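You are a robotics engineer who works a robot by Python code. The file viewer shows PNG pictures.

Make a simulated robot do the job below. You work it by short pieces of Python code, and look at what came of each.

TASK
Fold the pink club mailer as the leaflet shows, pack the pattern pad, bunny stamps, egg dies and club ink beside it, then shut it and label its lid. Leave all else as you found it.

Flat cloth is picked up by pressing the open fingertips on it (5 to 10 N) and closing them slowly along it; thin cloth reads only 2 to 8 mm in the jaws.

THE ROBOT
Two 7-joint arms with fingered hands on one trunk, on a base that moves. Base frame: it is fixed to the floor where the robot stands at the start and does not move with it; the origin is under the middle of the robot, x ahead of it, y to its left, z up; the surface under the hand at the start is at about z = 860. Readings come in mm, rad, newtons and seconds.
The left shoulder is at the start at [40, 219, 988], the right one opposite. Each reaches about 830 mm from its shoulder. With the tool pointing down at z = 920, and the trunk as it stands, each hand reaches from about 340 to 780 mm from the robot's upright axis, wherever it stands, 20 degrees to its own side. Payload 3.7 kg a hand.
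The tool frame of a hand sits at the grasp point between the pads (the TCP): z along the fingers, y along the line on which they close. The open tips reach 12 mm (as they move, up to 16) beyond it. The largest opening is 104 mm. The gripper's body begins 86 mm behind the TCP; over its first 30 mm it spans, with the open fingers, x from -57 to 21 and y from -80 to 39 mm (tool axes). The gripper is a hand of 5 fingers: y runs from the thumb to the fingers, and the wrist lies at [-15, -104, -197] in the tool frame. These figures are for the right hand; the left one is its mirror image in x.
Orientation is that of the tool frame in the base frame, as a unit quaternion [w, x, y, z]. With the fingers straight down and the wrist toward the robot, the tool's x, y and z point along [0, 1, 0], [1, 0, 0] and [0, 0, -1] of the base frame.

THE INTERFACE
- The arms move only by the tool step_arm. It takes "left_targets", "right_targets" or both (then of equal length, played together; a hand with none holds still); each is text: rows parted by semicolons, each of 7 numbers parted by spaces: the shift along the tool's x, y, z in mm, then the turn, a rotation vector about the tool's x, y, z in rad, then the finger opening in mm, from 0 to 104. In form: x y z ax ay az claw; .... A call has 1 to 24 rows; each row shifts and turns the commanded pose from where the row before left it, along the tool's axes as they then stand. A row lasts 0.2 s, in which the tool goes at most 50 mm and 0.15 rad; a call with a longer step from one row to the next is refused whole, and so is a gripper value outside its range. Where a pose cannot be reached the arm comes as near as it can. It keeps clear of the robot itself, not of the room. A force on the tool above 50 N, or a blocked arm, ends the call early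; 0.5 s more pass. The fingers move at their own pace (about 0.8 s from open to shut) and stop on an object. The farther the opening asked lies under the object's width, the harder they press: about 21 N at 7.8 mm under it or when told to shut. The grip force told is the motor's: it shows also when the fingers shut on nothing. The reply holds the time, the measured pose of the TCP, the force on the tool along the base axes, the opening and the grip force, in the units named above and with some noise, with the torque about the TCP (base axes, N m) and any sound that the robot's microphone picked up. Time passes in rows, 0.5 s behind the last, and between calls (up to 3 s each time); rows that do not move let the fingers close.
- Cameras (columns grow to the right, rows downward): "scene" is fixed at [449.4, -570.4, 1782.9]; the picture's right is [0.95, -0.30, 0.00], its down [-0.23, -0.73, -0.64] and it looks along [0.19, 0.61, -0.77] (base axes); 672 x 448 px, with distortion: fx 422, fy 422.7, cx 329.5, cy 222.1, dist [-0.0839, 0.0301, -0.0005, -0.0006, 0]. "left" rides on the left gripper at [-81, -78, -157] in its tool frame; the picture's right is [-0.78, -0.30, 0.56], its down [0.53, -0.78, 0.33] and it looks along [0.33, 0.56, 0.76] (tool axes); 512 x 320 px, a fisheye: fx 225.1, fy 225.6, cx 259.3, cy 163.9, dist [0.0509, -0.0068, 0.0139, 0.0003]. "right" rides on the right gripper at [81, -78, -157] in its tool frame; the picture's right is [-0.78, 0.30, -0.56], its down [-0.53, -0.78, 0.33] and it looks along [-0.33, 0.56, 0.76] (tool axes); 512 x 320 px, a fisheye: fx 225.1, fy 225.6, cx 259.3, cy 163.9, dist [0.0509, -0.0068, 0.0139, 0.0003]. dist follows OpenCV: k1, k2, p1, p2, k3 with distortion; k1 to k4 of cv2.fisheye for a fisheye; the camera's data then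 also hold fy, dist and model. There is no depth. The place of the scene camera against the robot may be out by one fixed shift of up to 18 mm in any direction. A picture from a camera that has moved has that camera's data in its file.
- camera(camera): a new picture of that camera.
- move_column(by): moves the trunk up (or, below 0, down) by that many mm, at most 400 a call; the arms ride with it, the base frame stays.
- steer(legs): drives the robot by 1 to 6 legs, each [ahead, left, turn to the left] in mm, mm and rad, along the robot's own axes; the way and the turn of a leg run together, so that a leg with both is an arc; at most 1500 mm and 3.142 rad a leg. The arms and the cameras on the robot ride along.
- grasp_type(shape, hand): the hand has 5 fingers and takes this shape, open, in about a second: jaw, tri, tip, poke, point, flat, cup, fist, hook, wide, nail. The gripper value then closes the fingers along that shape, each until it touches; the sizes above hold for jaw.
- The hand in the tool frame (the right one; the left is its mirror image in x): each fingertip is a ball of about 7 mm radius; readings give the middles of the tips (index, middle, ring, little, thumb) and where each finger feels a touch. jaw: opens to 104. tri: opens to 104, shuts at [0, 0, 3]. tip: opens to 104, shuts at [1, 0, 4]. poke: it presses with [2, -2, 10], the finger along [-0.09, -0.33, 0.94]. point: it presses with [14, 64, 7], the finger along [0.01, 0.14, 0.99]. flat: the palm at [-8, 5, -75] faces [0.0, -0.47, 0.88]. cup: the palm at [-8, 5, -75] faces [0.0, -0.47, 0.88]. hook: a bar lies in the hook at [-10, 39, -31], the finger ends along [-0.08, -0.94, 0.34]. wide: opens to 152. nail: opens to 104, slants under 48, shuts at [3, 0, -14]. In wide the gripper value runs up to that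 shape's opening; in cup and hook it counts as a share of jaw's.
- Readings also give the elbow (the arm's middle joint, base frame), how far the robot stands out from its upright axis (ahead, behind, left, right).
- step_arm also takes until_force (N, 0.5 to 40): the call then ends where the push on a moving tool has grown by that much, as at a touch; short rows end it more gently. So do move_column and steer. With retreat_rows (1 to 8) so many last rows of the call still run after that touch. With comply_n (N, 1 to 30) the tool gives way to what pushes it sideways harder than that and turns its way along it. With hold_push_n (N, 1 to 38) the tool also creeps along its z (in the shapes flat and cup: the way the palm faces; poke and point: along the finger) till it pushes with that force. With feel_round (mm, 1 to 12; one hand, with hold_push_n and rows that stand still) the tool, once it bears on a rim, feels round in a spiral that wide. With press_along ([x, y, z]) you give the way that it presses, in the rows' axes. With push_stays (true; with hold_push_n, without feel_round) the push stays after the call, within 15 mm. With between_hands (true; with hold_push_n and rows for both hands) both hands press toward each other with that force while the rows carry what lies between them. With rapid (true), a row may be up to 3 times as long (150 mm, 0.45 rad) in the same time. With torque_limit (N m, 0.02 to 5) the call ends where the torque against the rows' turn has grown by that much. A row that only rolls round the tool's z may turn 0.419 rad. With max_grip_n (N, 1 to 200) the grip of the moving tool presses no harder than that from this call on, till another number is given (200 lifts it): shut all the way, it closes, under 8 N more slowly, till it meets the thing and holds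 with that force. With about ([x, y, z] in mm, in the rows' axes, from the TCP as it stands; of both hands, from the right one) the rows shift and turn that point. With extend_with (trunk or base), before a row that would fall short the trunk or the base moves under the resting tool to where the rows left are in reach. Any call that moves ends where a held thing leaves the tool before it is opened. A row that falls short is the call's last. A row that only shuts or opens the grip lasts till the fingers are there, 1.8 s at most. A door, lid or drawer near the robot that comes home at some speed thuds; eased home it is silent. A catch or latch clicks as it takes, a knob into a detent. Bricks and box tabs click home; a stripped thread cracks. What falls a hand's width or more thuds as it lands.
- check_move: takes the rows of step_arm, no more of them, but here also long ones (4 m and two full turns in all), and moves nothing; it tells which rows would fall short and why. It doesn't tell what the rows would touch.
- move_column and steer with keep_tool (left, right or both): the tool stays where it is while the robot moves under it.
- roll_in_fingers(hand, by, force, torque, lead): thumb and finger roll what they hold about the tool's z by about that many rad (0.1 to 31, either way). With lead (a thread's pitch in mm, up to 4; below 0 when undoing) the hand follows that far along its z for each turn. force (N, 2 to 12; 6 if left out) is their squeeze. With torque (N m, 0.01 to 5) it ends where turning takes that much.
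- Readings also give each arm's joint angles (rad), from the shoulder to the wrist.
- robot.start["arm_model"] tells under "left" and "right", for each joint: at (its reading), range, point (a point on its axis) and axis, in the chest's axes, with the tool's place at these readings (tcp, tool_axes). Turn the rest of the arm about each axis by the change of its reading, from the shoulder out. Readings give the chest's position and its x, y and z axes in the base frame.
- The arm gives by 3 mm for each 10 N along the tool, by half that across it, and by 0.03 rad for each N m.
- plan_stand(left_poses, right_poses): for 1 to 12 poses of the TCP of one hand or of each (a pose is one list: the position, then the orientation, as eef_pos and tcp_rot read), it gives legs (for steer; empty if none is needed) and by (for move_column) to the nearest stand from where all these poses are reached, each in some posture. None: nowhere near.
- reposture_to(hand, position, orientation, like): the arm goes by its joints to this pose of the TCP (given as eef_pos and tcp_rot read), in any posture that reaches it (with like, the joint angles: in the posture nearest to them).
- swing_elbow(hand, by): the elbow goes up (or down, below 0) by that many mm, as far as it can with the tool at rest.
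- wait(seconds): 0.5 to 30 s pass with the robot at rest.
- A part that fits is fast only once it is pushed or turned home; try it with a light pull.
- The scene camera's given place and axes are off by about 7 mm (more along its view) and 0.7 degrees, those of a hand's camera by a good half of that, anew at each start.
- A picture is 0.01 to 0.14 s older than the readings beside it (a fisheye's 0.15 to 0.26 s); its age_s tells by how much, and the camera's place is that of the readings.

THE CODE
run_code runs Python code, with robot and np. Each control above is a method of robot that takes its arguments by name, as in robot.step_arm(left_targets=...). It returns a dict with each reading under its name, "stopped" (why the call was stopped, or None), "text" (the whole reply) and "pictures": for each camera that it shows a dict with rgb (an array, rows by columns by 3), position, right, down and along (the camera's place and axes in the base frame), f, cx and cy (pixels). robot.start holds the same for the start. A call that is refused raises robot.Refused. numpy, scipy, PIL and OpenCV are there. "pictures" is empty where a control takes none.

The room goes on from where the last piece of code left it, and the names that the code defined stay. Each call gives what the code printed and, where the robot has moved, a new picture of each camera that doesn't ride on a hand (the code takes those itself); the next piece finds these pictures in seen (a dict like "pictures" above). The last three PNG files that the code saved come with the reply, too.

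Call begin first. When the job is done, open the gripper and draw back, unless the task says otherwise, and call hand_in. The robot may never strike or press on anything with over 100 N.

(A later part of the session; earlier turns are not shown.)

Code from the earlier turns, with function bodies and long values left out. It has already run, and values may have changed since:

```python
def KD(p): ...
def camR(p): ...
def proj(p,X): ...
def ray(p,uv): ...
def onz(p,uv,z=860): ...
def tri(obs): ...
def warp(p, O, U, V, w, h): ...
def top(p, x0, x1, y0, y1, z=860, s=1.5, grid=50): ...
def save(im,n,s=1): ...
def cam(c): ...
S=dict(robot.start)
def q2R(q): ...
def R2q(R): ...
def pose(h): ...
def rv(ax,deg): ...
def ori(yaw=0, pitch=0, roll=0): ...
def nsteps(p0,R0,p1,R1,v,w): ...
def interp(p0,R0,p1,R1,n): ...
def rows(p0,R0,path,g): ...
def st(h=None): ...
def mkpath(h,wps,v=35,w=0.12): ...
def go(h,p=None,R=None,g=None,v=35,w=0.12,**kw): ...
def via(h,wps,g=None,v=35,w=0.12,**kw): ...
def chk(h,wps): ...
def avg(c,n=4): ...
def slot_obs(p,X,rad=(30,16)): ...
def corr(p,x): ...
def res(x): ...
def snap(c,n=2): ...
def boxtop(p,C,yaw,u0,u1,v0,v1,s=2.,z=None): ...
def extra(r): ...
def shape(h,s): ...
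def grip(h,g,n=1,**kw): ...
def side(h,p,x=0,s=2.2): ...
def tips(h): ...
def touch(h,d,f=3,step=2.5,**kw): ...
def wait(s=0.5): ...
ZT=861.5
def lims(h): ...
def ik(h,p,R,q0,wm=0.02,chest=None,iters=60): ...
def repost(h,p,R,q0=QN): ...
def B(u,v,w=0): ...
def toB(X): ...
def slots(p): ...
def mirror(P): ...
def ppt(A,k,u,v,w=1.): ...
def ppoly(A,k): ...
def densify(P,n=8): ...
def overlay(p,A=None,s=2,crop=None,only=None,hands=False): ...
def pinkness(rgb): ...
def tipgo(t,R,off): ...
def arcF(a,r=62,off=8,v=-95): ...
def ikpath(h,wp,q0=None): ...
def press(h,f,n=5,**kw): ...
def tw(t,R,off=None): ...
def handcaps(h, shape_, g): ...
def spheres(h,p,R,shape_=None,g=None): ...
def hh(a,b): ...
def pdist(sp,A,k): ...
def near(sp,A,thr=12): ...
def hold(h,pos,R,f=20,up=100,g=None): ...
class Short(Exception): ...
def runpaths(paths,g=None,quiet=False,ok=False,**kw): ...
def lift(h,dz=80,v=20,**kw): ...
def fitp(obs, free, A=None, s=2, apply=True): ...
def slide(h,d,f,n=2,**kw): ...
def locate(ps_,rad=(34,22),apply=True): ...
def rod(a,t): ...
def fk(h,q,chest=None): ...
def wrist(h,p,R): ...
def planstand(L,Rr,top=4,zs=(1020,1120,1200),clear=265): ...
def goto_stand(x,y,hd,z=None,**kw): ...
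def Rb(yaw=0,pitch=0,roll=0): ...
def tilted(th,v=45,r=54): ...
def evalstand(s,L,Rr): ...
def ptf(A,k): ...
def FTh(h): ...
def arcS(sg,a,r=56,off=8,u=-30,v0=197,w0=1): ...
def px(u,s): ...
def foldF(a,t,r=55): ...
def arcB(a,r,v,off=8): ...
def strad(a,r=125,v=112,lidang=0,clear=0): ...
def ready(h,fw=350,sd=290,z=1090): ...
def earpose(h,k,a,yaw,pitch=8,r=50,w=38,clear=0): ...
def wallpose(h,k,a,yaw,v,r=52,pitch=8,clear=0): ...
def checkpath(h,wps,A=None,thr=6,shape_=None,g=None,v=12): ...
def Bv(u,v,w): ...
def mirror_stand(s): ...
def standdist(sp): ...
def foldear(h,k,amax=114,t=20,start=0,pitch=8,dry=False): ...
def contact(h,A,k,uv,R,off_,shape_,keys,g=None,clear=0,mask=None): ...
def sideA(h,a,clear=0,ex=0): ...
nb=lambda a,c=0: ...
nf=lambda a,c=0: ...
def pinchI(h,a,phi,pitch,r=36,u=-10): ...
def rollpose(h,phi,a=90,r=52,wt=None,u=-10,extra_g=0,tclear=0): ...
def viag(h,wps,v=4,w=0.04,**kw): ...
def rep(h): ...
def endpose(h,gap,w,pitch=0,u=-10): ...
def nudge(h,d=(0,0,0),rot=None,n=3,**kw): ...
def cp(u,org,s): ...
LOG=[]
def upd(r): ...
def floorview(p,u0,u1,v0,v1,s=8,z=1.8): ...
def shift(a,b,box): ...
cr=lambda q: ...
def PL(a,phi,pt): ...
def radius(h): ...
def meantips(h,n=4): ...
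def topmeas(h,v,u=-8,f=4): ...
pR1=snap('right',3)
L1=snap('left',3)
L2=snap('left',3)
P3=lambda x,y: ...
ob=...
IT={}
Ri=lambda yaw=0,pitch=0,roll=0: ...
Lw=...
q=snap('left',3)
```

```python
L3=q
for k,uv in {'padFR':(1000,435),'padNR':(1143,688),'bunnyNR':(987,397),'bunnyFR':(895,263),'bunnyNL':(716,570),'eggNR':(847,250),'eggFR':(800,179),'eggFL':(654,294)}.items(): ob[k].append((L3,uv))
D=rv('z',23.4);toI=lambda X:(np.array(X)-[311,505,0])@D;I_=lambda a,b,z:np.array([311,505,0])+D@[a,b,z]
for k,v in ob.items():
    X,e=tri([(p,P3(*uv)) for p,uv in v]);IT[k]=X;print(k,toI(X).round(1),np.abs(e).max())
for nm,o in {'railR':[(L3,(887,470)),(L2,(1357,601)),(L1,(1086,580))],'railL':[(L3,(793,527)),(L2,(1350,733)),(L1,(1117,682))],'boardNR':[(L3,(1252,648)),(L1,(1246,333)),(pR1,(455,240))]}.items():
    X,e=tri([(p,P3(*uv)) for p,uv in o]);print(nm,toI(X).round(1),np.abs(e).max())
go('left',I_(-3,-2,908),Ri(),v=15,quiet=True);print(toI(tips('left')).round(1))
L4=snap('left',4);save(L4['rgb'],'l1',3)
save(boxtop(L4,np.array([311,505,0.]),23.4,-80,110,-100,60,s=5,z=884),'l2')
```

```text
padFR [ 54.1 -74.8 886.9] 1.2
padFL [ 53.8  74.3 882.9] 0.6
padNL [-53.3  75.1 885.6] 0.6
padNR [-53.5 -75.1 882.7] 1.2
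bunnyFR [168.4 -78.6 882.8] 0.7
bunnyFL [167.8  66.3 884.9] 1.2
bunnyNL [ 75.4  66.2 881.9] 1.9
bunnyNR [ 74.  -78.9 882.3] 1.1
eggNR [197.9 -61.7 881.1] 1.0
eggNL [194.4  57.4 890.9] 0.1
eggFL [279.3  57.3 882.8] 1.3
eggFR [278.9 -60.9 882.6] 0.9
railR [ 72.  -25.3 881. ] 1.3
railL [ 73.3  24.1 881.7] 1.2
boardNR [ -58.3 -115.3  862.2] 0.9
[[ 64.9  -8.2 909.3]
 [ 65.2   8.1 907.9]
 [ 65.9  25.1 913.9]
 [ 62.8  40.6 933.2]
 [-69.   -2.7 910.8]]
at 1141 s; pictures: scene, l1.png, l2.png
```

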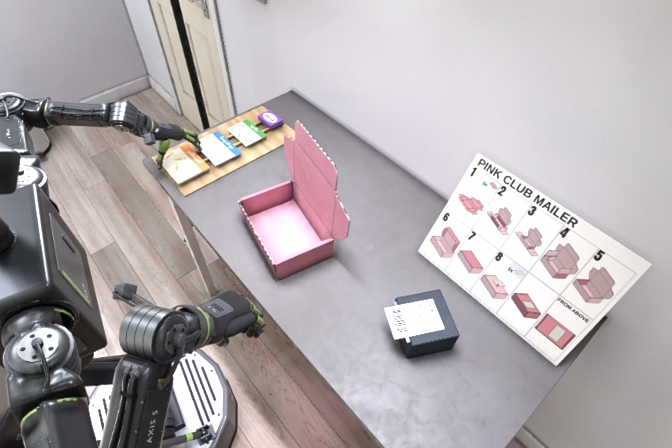

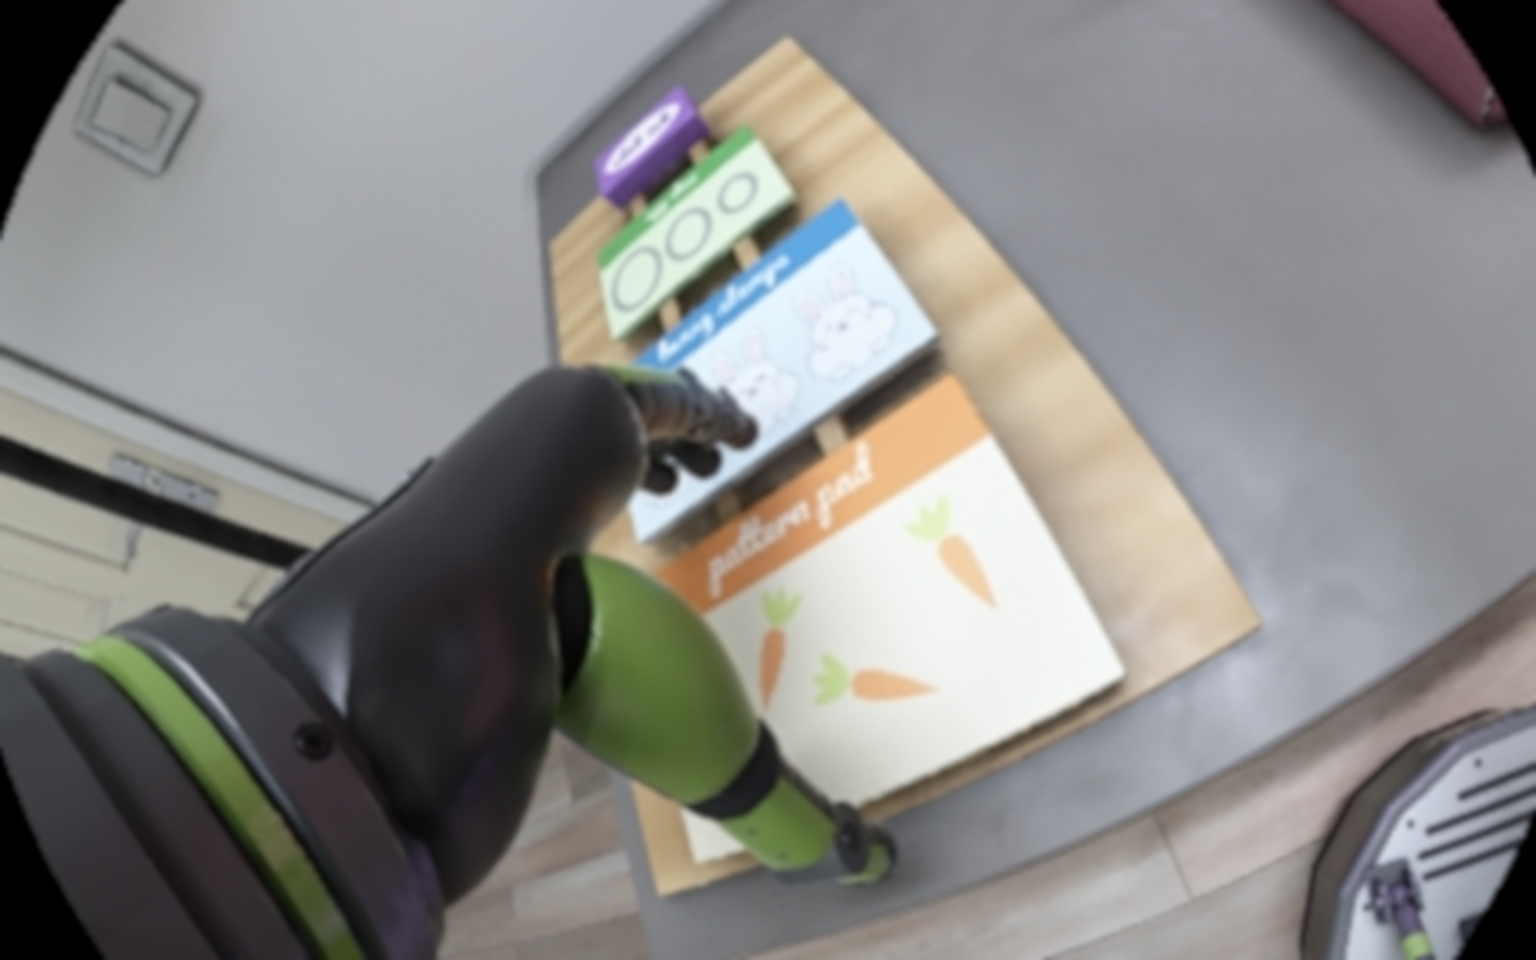

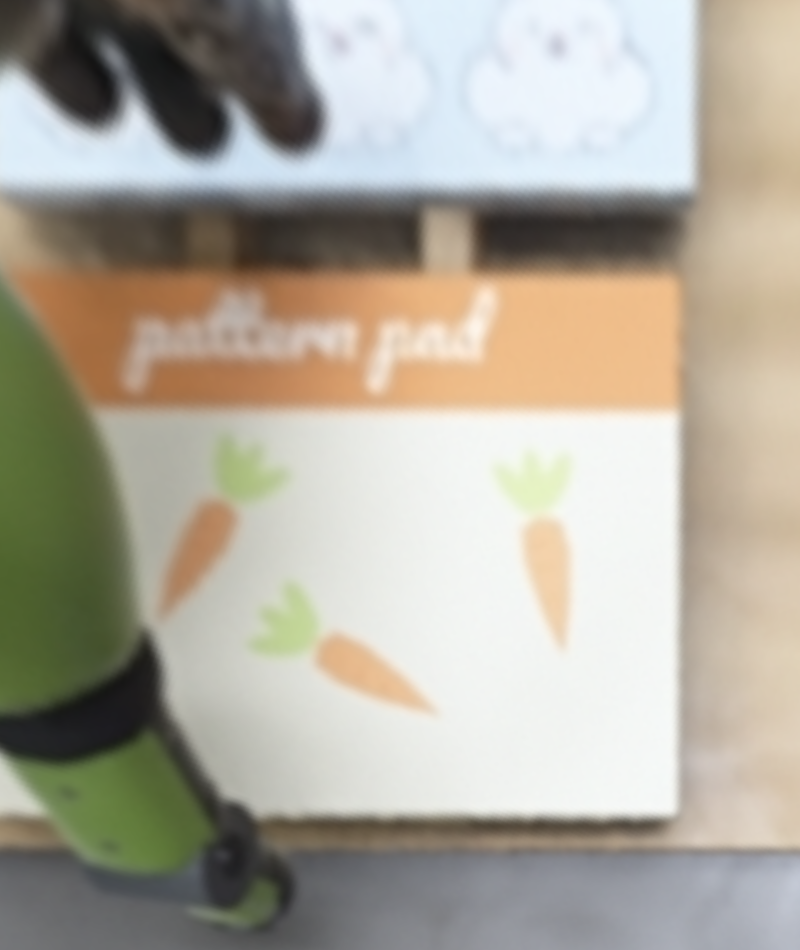

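```python
go('left',I_(-4,-5,897),Ri(0,1.3),v=4,quiet=True);wait(0.5);print(toI(tips('left')).round(1))
p,R=pose('left')
r=touch('left',I_(-4,-5,882.5)-p,f=1.5,step=1.5);print(toI(tips('left')).round(1),S.get('left_touch'))
q=snap('left',3);save(q['rgb'],'l1',3)
```

```text
[[ 64.2 -10.4 899.4]
 [ 64.4   5.9 897.9]
 [ 64.9  23.  903.9]
 [ 61.3  38.5 923.1]
 [-69.7  -5.8 898.4]]
L [309.  498.6 881.1] z [0.02, 0.01, -1.0] y [0.92, 0.4, 0.02] F [0.8, 0.6, 0.8] w 117.7 gf 0.1 elb [-74.0, 540.1, 1132.0]
[[ 62.7 -11.  884.8]
 [ 62.9   5.9 882.2]
 [ 63.4  23.  888.2]
 [ 59.8  38.5 907.4]
 [-71.2  -5.8 882.7]] [[-5.5, 59.8, -2.5], None, None, None, None]
at 1145 s; pictures: scene, l1.png
```

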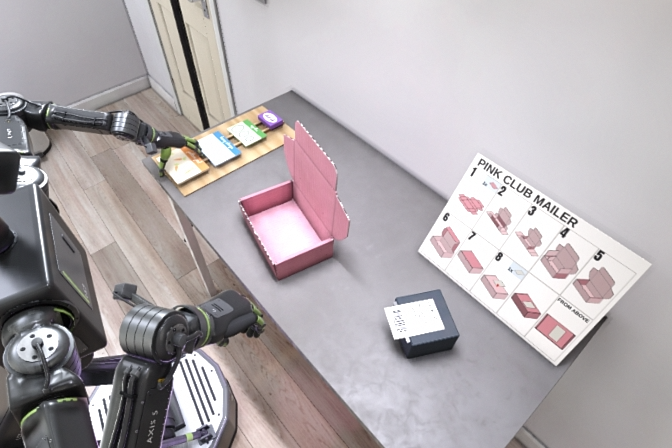

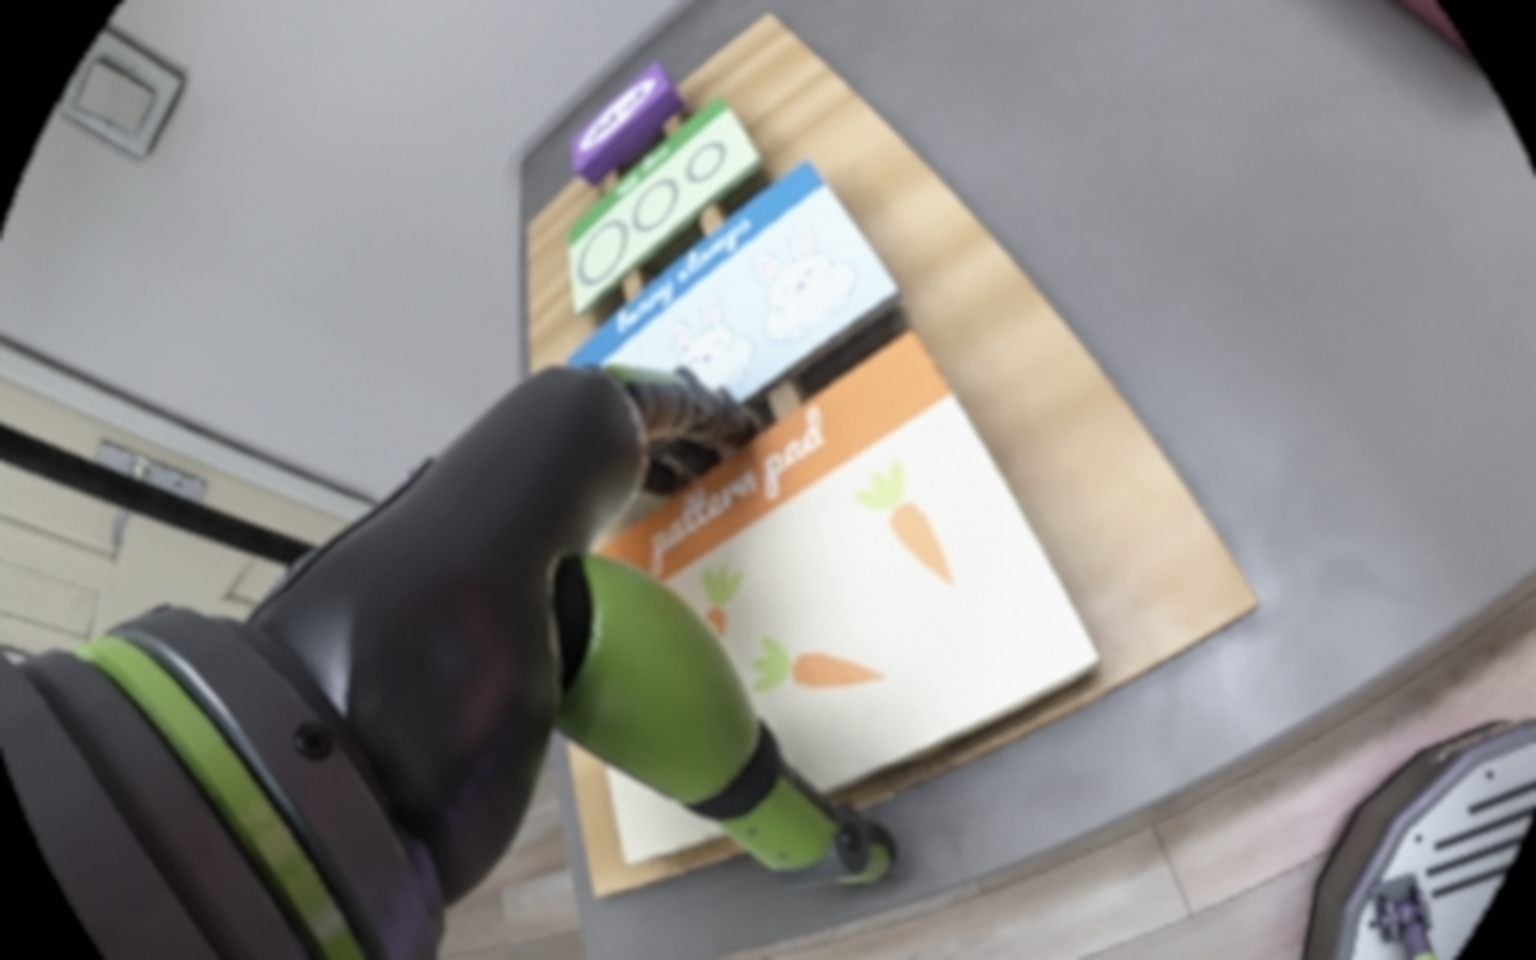

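```python
p,R=pose('left')
go('left',I_(-1,-5,882.3),R,g=113,v=1.5,quiet=True);print(toI(tips('left')).round(1),S.get('left_touch'),S['left_contact_force'])
grip('left',90,5,max_grip_n=12);print(toI(tips('left')).round(1),S.get('left_touch'));st('left')
```

```text
[[ 59.5 -10.  883.1]
 [ 60.4   6.6 883.7]
 [ 59.9  23.1 886. ]
 [ 52.   39.3 902.8]
 [-60.6  -4.9 880.7]] [[-5.9, 56.4, -0.5], [11.0, 55.8, 1.4], [27.3, 55.2, 0.4], None, [0.0, -53.9, -1.1]] [0.3, 0.2, 1.0]
[[ 59.7 -10.  883.5]
 [ 59.6   7.1 882.9]
 [ 59.3  24.5 886.2]
 [ 49.6  38.6 902.3]
 [-61.9  -4.6 881.6]] [[-5.4, 55.3, -0.2], [11.3, 56.2, 2.3], [28.0, 56.2, -0.3], None, [0.6, -53.8, -1.7]]
L [311.  500.5 883.8] z [0.02, 0.01, -1.0] y [0.92, 0.4, 0.02] F [1.5, 0.3, 1.1] w 111.6 gf 12.1 elb [-73.7, 539.2, 1132.7]
at 1147 s; pictures: scene
```

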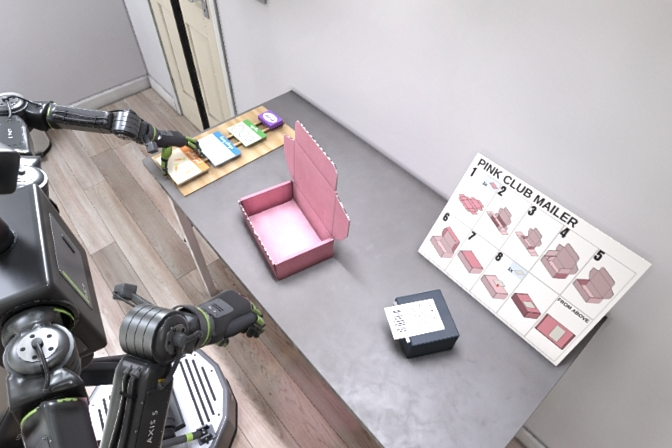

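```python
PADOFF=pose('left')[1].T@(I_(-0.8,0,881.5)-pose('left')[0]);print(PADOFF)
lift('left',20,v=3);wait(1.5);print(S['left_mean force'],S['left_gripper_width'],S.get('left_touch'))
q=snap('left',3);save(q['rgb'],'l1',3)
Lw2=[(B(0,0,160),Rb(0,0)),(B(0,0,12),Rb(0,0))]
s=planstand(Lw2,[],top=5,zs=(1060,1120,1200))
```

```text
[4.1 1.  2.3]
[-0.05, 0.2, -0.73] 101.2 [[-6.3, 57.1, 0.7], [10.6, 57.5, 2.4], [26.8, 56.6, 1.1], None, [-0.8, -52.7, 1.2]]
(np.float64(0.56), np.float64(0.64), np.float64(0.26), 20, -190, 10, 1200)
(np.float64(0.51), np.float64(0.59), np.float64(0.24), 50, -270, 10, 1120)
(np.float64(0.5), np.float64(0.58), np.float64(0.25), 20, -230, 10, 1120)
(np.float64(0.5), np.float64(0.55), np.float64(0.18), 20, -190, 10, 1120)
(np.float64(0.48), np.float64(0.55), np.float64(0.24), -10, -230, 0, 1120)
at 1151 s; pictures: scene, l1.png
```

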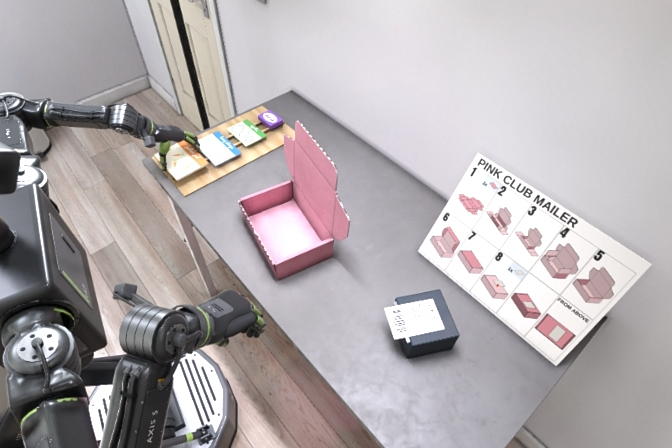

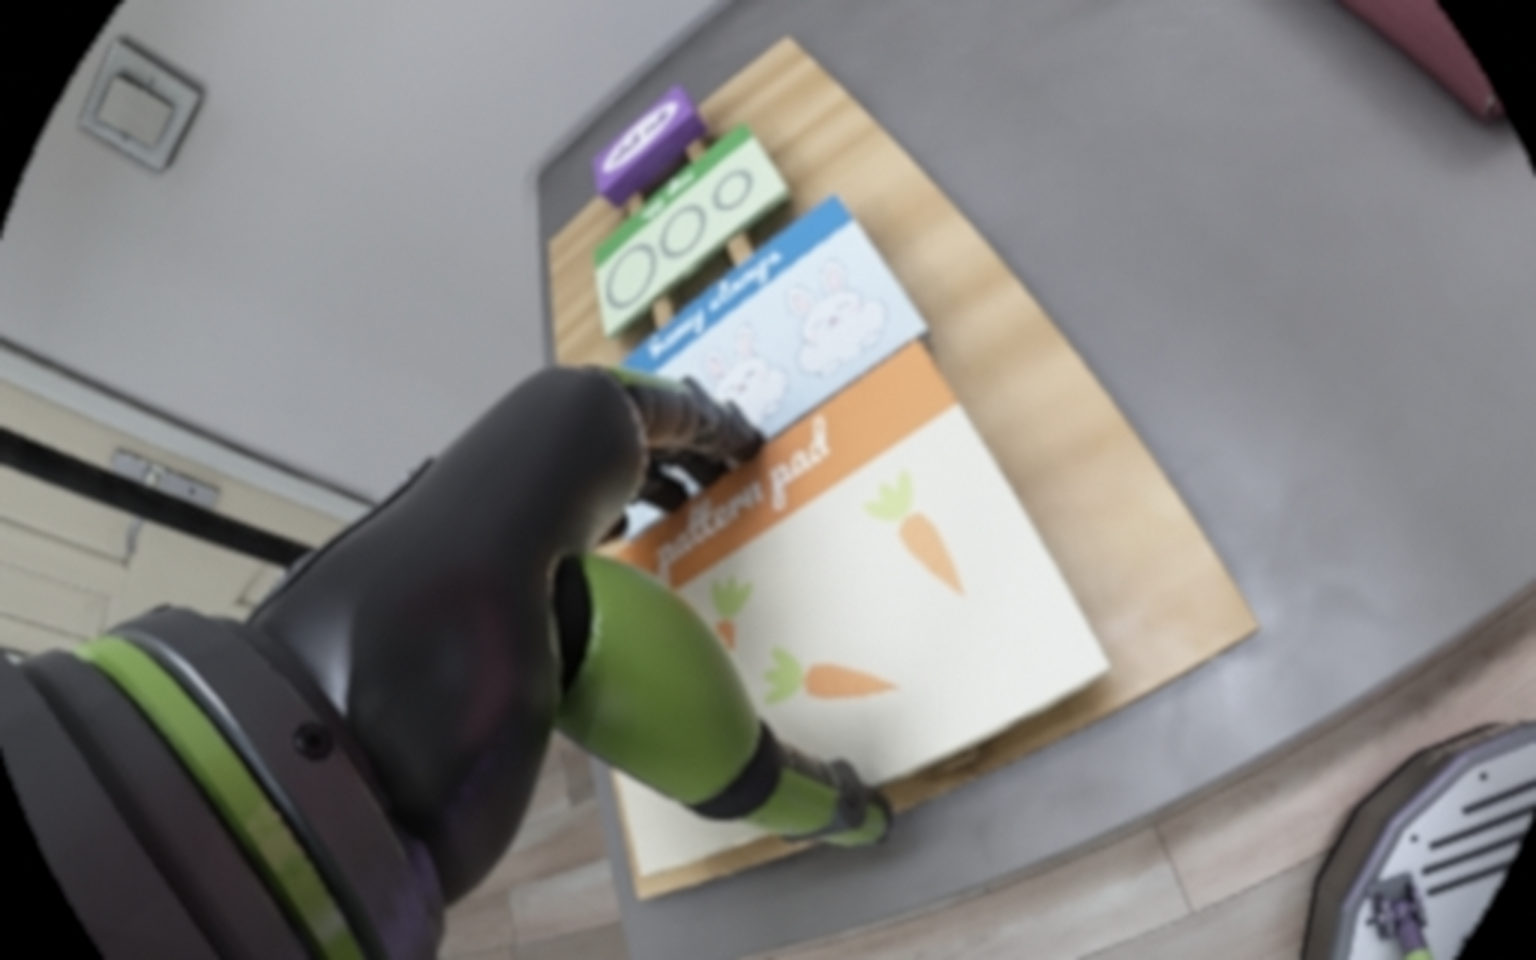

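```python
evalstand((60,-130,12,1125),Lw2,[])
lift('left',110,v=12)
goto_stand(60,-130,12);st('left')
go('left',B(-12,0,165),Rb(0,1.3),v=22,quiet=True);st('left');print(S.get('left_touch'))
q=snap('left',3);save(overlay(q,s=3),'l1')
sc=snap('scene',3);save(overlay(sc,s=4,crop=(200,110,450,330)),'s1')
```

```text
(60, -130, 12, 1125) clear 392 l0.53(q4 1.8) l0.67(q4 1.8)
stand [59.2, -132.3, 0.211] [59.6, -131.2, 1121.5]
L [ 367.4  358.7 1015.1] z [0.02, 0.01, -1.0] y [0.92, 0.4, 0.02] F [0.4, -0.4, -0.7] w 100.2 gf 12.1 elb [-11.9, 399.6, 1131.3]
L [ 543.   142.7 1024.7] z [0.03, 0.0, -1.0] y [0.98, 0.2, 0.03] F [-0.4, 1.0, -1.0] w 100.2 gf 11.8 elb [249.9, 340.4, 1110.1]
[[-6.0, 55.0, 2.1], [12.6, 55.3, 2.9], [27.0, 55.9, 2.6], None, [0.2, -54.6, 1.3]]
at 1159 s; pictures: scene, l1.png, s1.png
```

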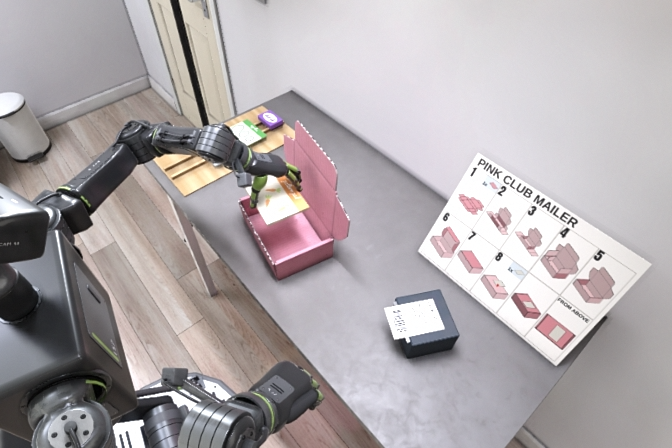

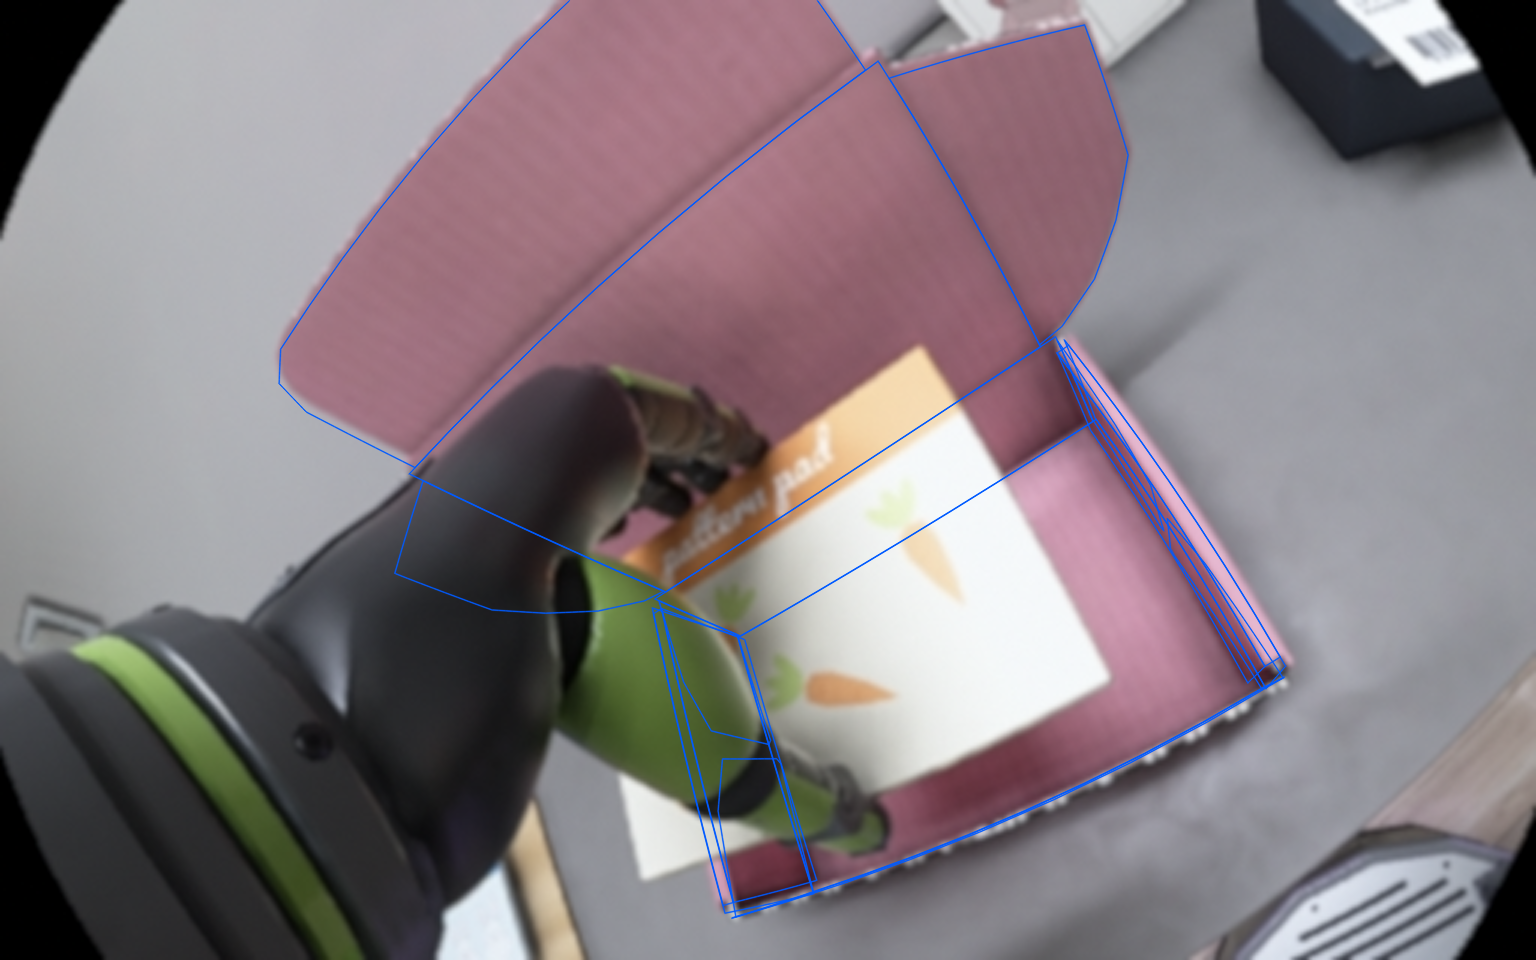

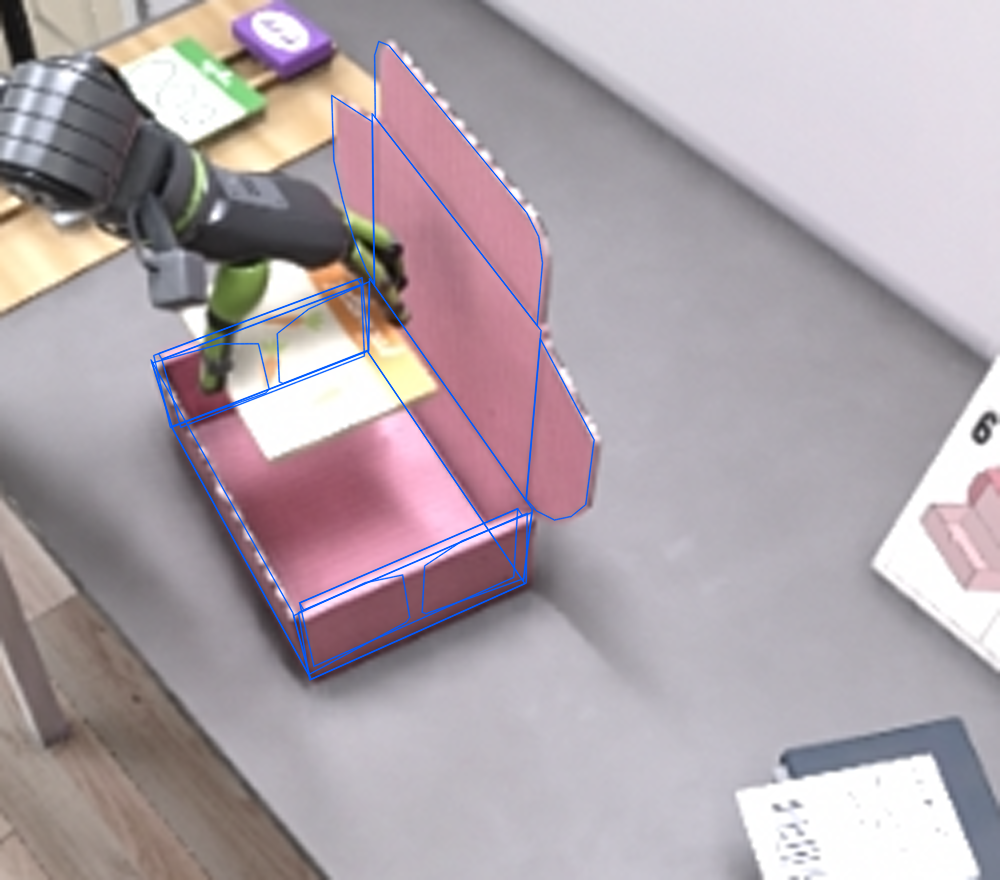

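```python
fitp([(q,'F',(-150.5,-117.5),(1288,684)),(q,'F',(-150.5,117.5),(735,912)),(q,'lid',(299.5,-109.5),(875,52)),(q,'base',(76,-112.6),(1088,424)),(q,'WR',(271,-173),(1088,20))],['x','y','yaw','F','lid'],s=3)
Rp=Rb(0.3,1.3)
go('left',B(-2.5,-4,100),Rp,v=12,quiet=True);print(toB(tips('left')).round(1))
p,R=pose('left')
r=touch('left',B(-2.5,-4,45)-p,f=2,step=4);print(toB(tips('left')).round(1),S.get('left_touch'))
q=snap('left',3);save(overlay(q,s=3,only=['F','B']),'l1')
```

```text
{'x': 556.9, 'y': 143.3, 'yaw': 10.7, 'F': 84.6, 'lid': 0.1} res [-0.3, -0.4, -1.3, 1.1, 1.4, -0.1, 0.2, -0.0, -0.9, -0.5]
  >> stopped in row 4 (left hand): the held thing left the tool; the commanded pose is now the measured one
L [ 546.1  140.6 1005.8] z [0.02, 0.0, -1.0] y [0.98, 0.19, 0.02] F [0.3, -0.3, 0.4] w 92.4 gf 0.0 elb [250.8, 337.9, 1101.9]
R [ 443.  -358.3 1090.3] z [0.0, 0.01, -1.0] y [0.8, 0.6, 0.01] F [0.5, 0.6, 0.0] w 20.6 gf 0.1 elb [235.2, -641.1, 1130.8]
Traceback (most recent call last):
  File "code137", line 3, in <module>
    go('left',B(-2.5,-4,100),Rp,v=12,quiet=True);print(toB(tips('left')).round(1))
    ~~^^^^^^^^^^^^^^^^^^^^^^^^^^^^^^^^^^^^^^^^^^
  File "code3", line 64, in go
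    return runpaths({h:mkpath(h,[(p,R)],v,w)},None if g is None else {h:g},**kw)
  File "code27", line 17, in runpaths
    elif not ok: st(); raise Short(r['stopped'])
                       ^^^^^^^^^^^^^^^^^^^^^^^^^
Short: stopped in row 4 (left hand): the held thing left the tool; the commanded pose is now the measured one
at 1160 s; pictures: scene
```

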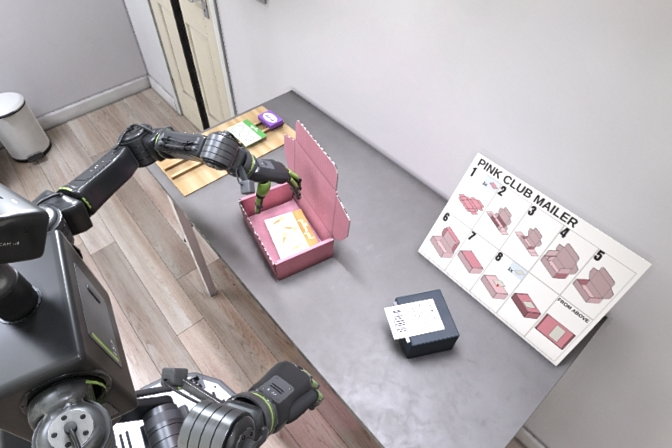

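```python
print(LOG[-3:])
r=wait(1);print([l for l in r['text'].split('\n') if 'heard' in l])
q=snap('left',3);save(overlay(q,s=3,only=['F','B','lid']),'l1')
sc=snap('scene',3);save(overlay(sc,s=4,crop=(200,110,450,330),only=['F','lid']),'s1')
```

```text
[(996.2, 'heard: click, click'), (1000.7, 'heard: click, click, click, click, click, click'), (1046.6, 'heard: click, click')]
[]
at 1161 s; pictures: scene, l1.png, s1.png
```

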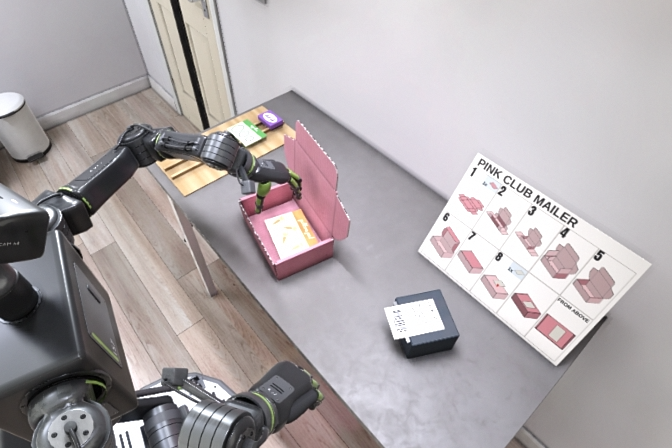

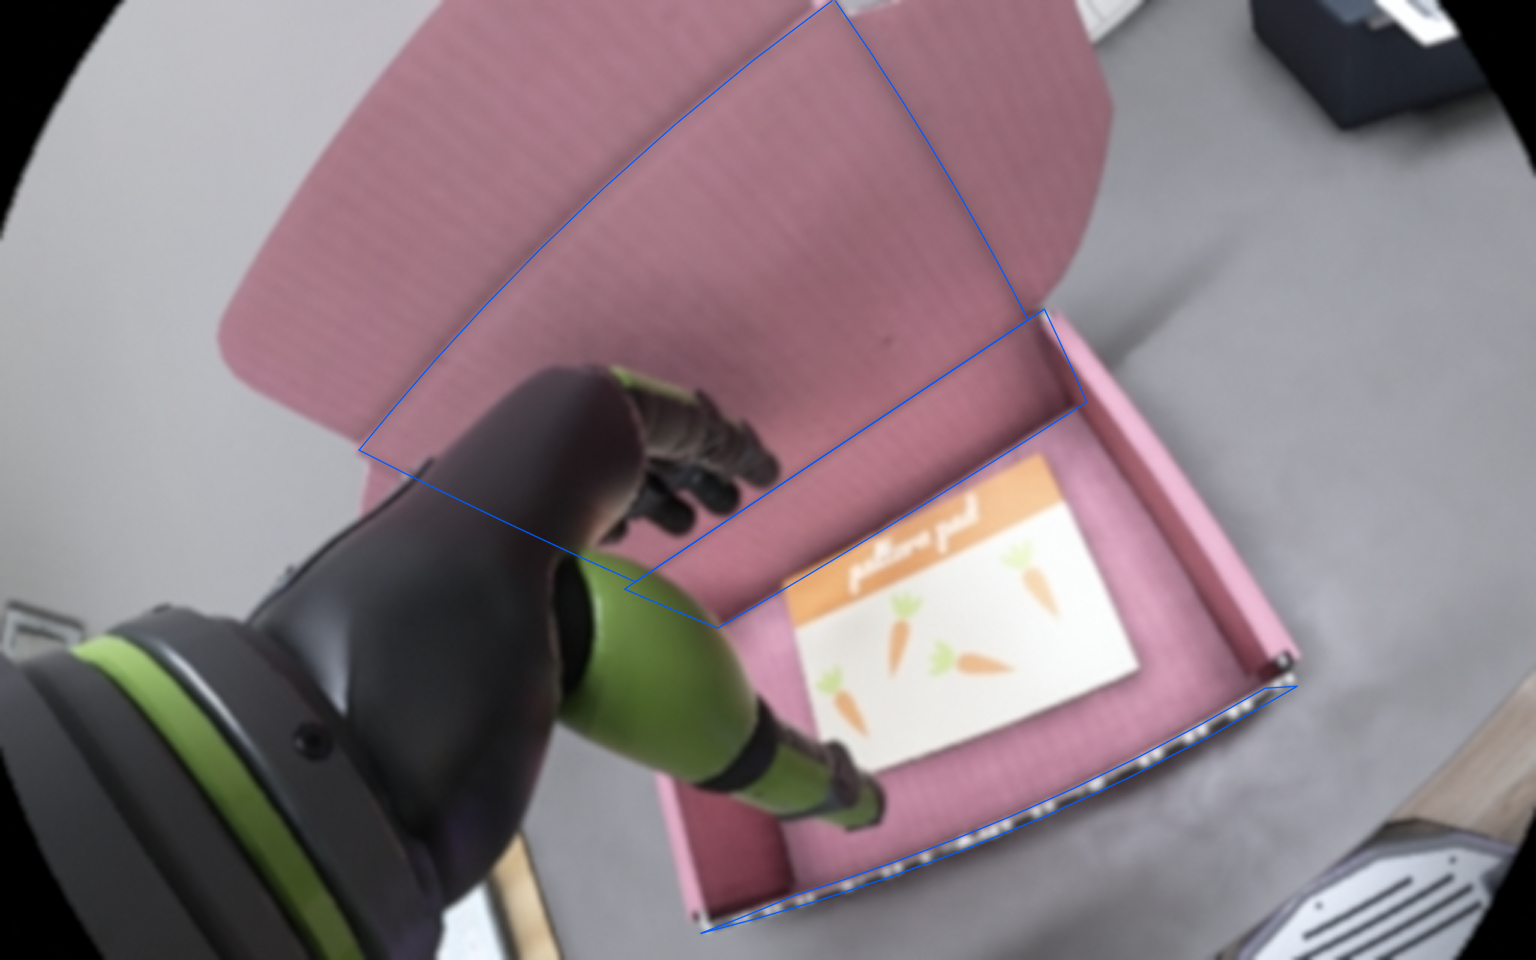

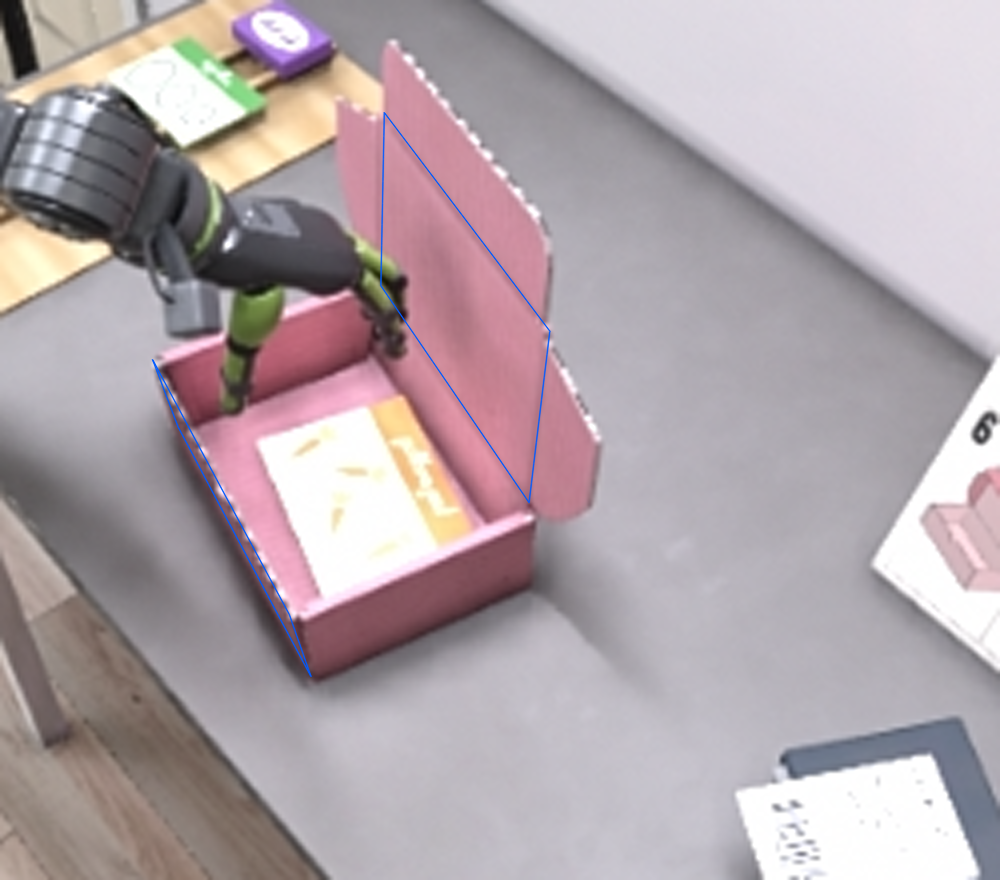

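```python
for uv in [(1042,455),(1139,668),(783,581)]: print(toB(onz(q,P3(*uv),ZT+11)[0]).round(1))
go('left',B(-15,0,165),Rb(0,0),v=20,quiet=True)
shape('left','tri');grip('left',104,2,max_grip_n=7);print(S['left_fingertips'])
Lb=[(I_(121,-7.5,877),Ri(0,3)),(I_(121,-7.5,990),Ri(0,3)),(B(-5,100,130),Rb(5,3)),(B(-5,0,130),Rb(0,3)),(B(0,0,20),Rb(0,3))]
for s_ in [(60,-130,12,1125),(60,-60,15,1125),(80,-40,20,1125),(110,-70,20,1120),(20,-30,10,1120)]: evalstand(s_,Lb,[])
```

```text
[ 60.3 -85.   11. ]
[-45.8 -76.   11. ]
[75.7 62.6 11. ]
[[-8.2, 59.2, 2.6], [7.9, 58.6, 3.6], [24.8, -7.4, -55.6], [35.7, -7.7, -62.5], [-0.2, -58.7, 1.3]]
(60, -130, 12, 1125) clear 392 l1.11(q4 1.4) l0.82(q4 1.4) l0.59(q4 1.9) l0.59(q4 1.9) l0.64(q4 1.9)
(60, -60, 15, 1125) clear 365 l0.89(q4 1.6) l0.79(q4 1.6) l0.55(q4 1.9) l0.57(q4 1.9) l0.64(q4 1.8)
(80, -40, 20, 1125) clear 339 l0.83(q4 1.7) l0.77(q4 1.7) l0.56(q4 1.9) l0.59(q4 1.8) l0.62(q4 1.8)
(110, -70, 20, 1120) clear 323 l0.85(q4 1.7) l0.79(q4 1.7) l0.50(q4 2.0) l0.53(q4 2.0) l0.55(q4 2.0)
(20, -30, 10, 1120) clear 391 l0.84(q4 1.7) l0.76(q4 1.7) l0.52(q4 1.8) l0.56(q4 1.7) l0.63(q4 1.7)
at 1164 s; pictures: scene
```

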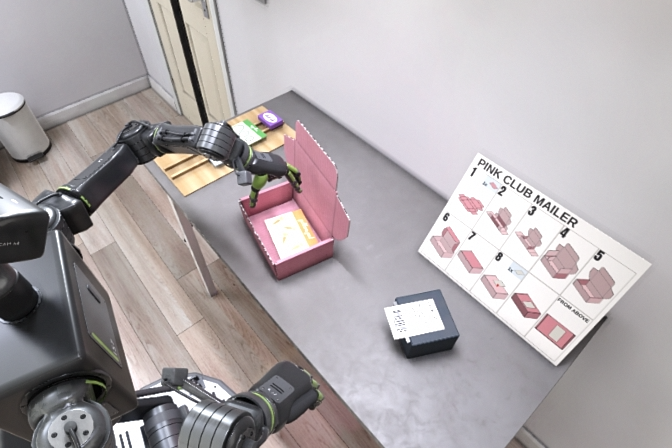

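```python
go('left',B(-30,220,165),Rb(3,0),quiet=True)
goto_stand(100,-50,20)
go('left',I_(121,-6,960),Ri(0,3),quiet=True)
go('left',I_(121,-6,903),Ri(0,3),v=15,quiet=True);wait(0.5);print(toI(tips('left')).round(1))
q=snap('left',4);save(q['rgb'],'l1',3)
save(boxtop(q,I_(121,0,0),23.4,-80,90,-100,60,s=5,z=882),'l2')
```

```text
stand [104.3, -49.9, 0.35] [101.1, -48.0, 1118.4]
[[181.7 -14.  904.3]
 [181.2   2.1 903.3]
 [112.1  19.  958.9]
 [112.   31.1 965.8]
 [ 63.9  -5.6 899.2]]
at 1173 s; pictures: scene, l1.png, l2.png
```

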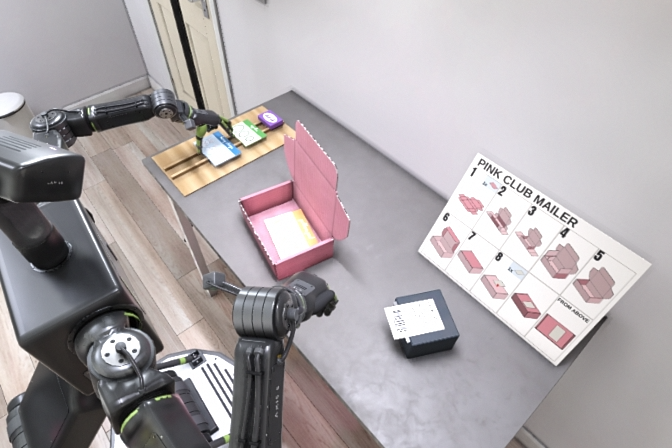

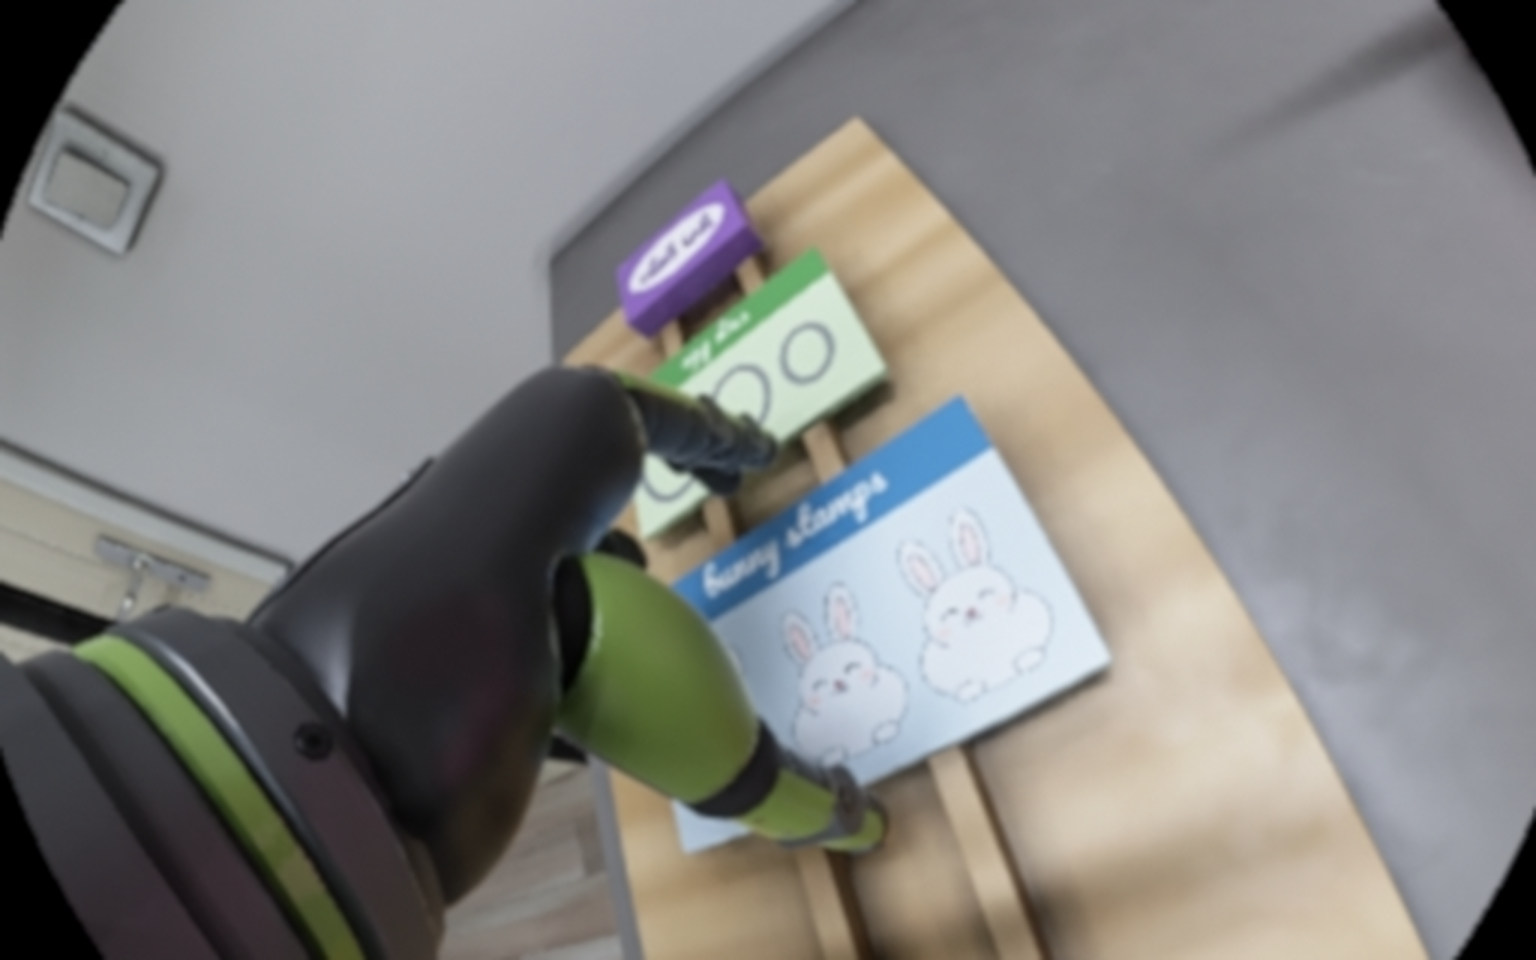

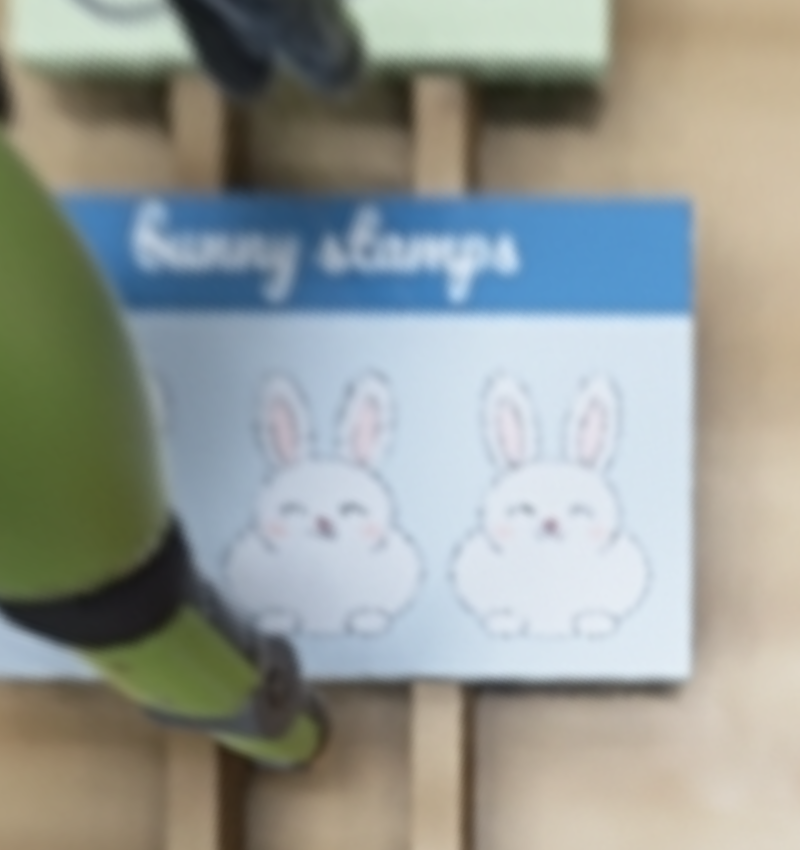

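```python
p,R=pose('left')
r=touch('left',I_(121.5,-5.5,876.5)-p,f=1.5,step=1.5);wait(0.5);print(toI(tips('left'))[[0,1,4]].round(1),S.get('left_touch'),S['left_mean force'])
```

```text
L [425.  548.6 876.9] z [0.05, 0.02, -1.0] y [0.92, 0.39, 0.06] F [-0.2, 0.7, 0.7] w 94.8 gf 0.0 elb [22.7, 486.0, 1092.9]
[[178.6 -12.9 877. ]
 [180.7   2.5 876.6]
 [ 62.1  -4.8 872.1]] [[-13.8, 55.6, 3.2], None, None, None, [-0.2, -60.3, 8.6]] [-0.23, 1.39, 0.4]
at 1180 s; pictures: scene
```

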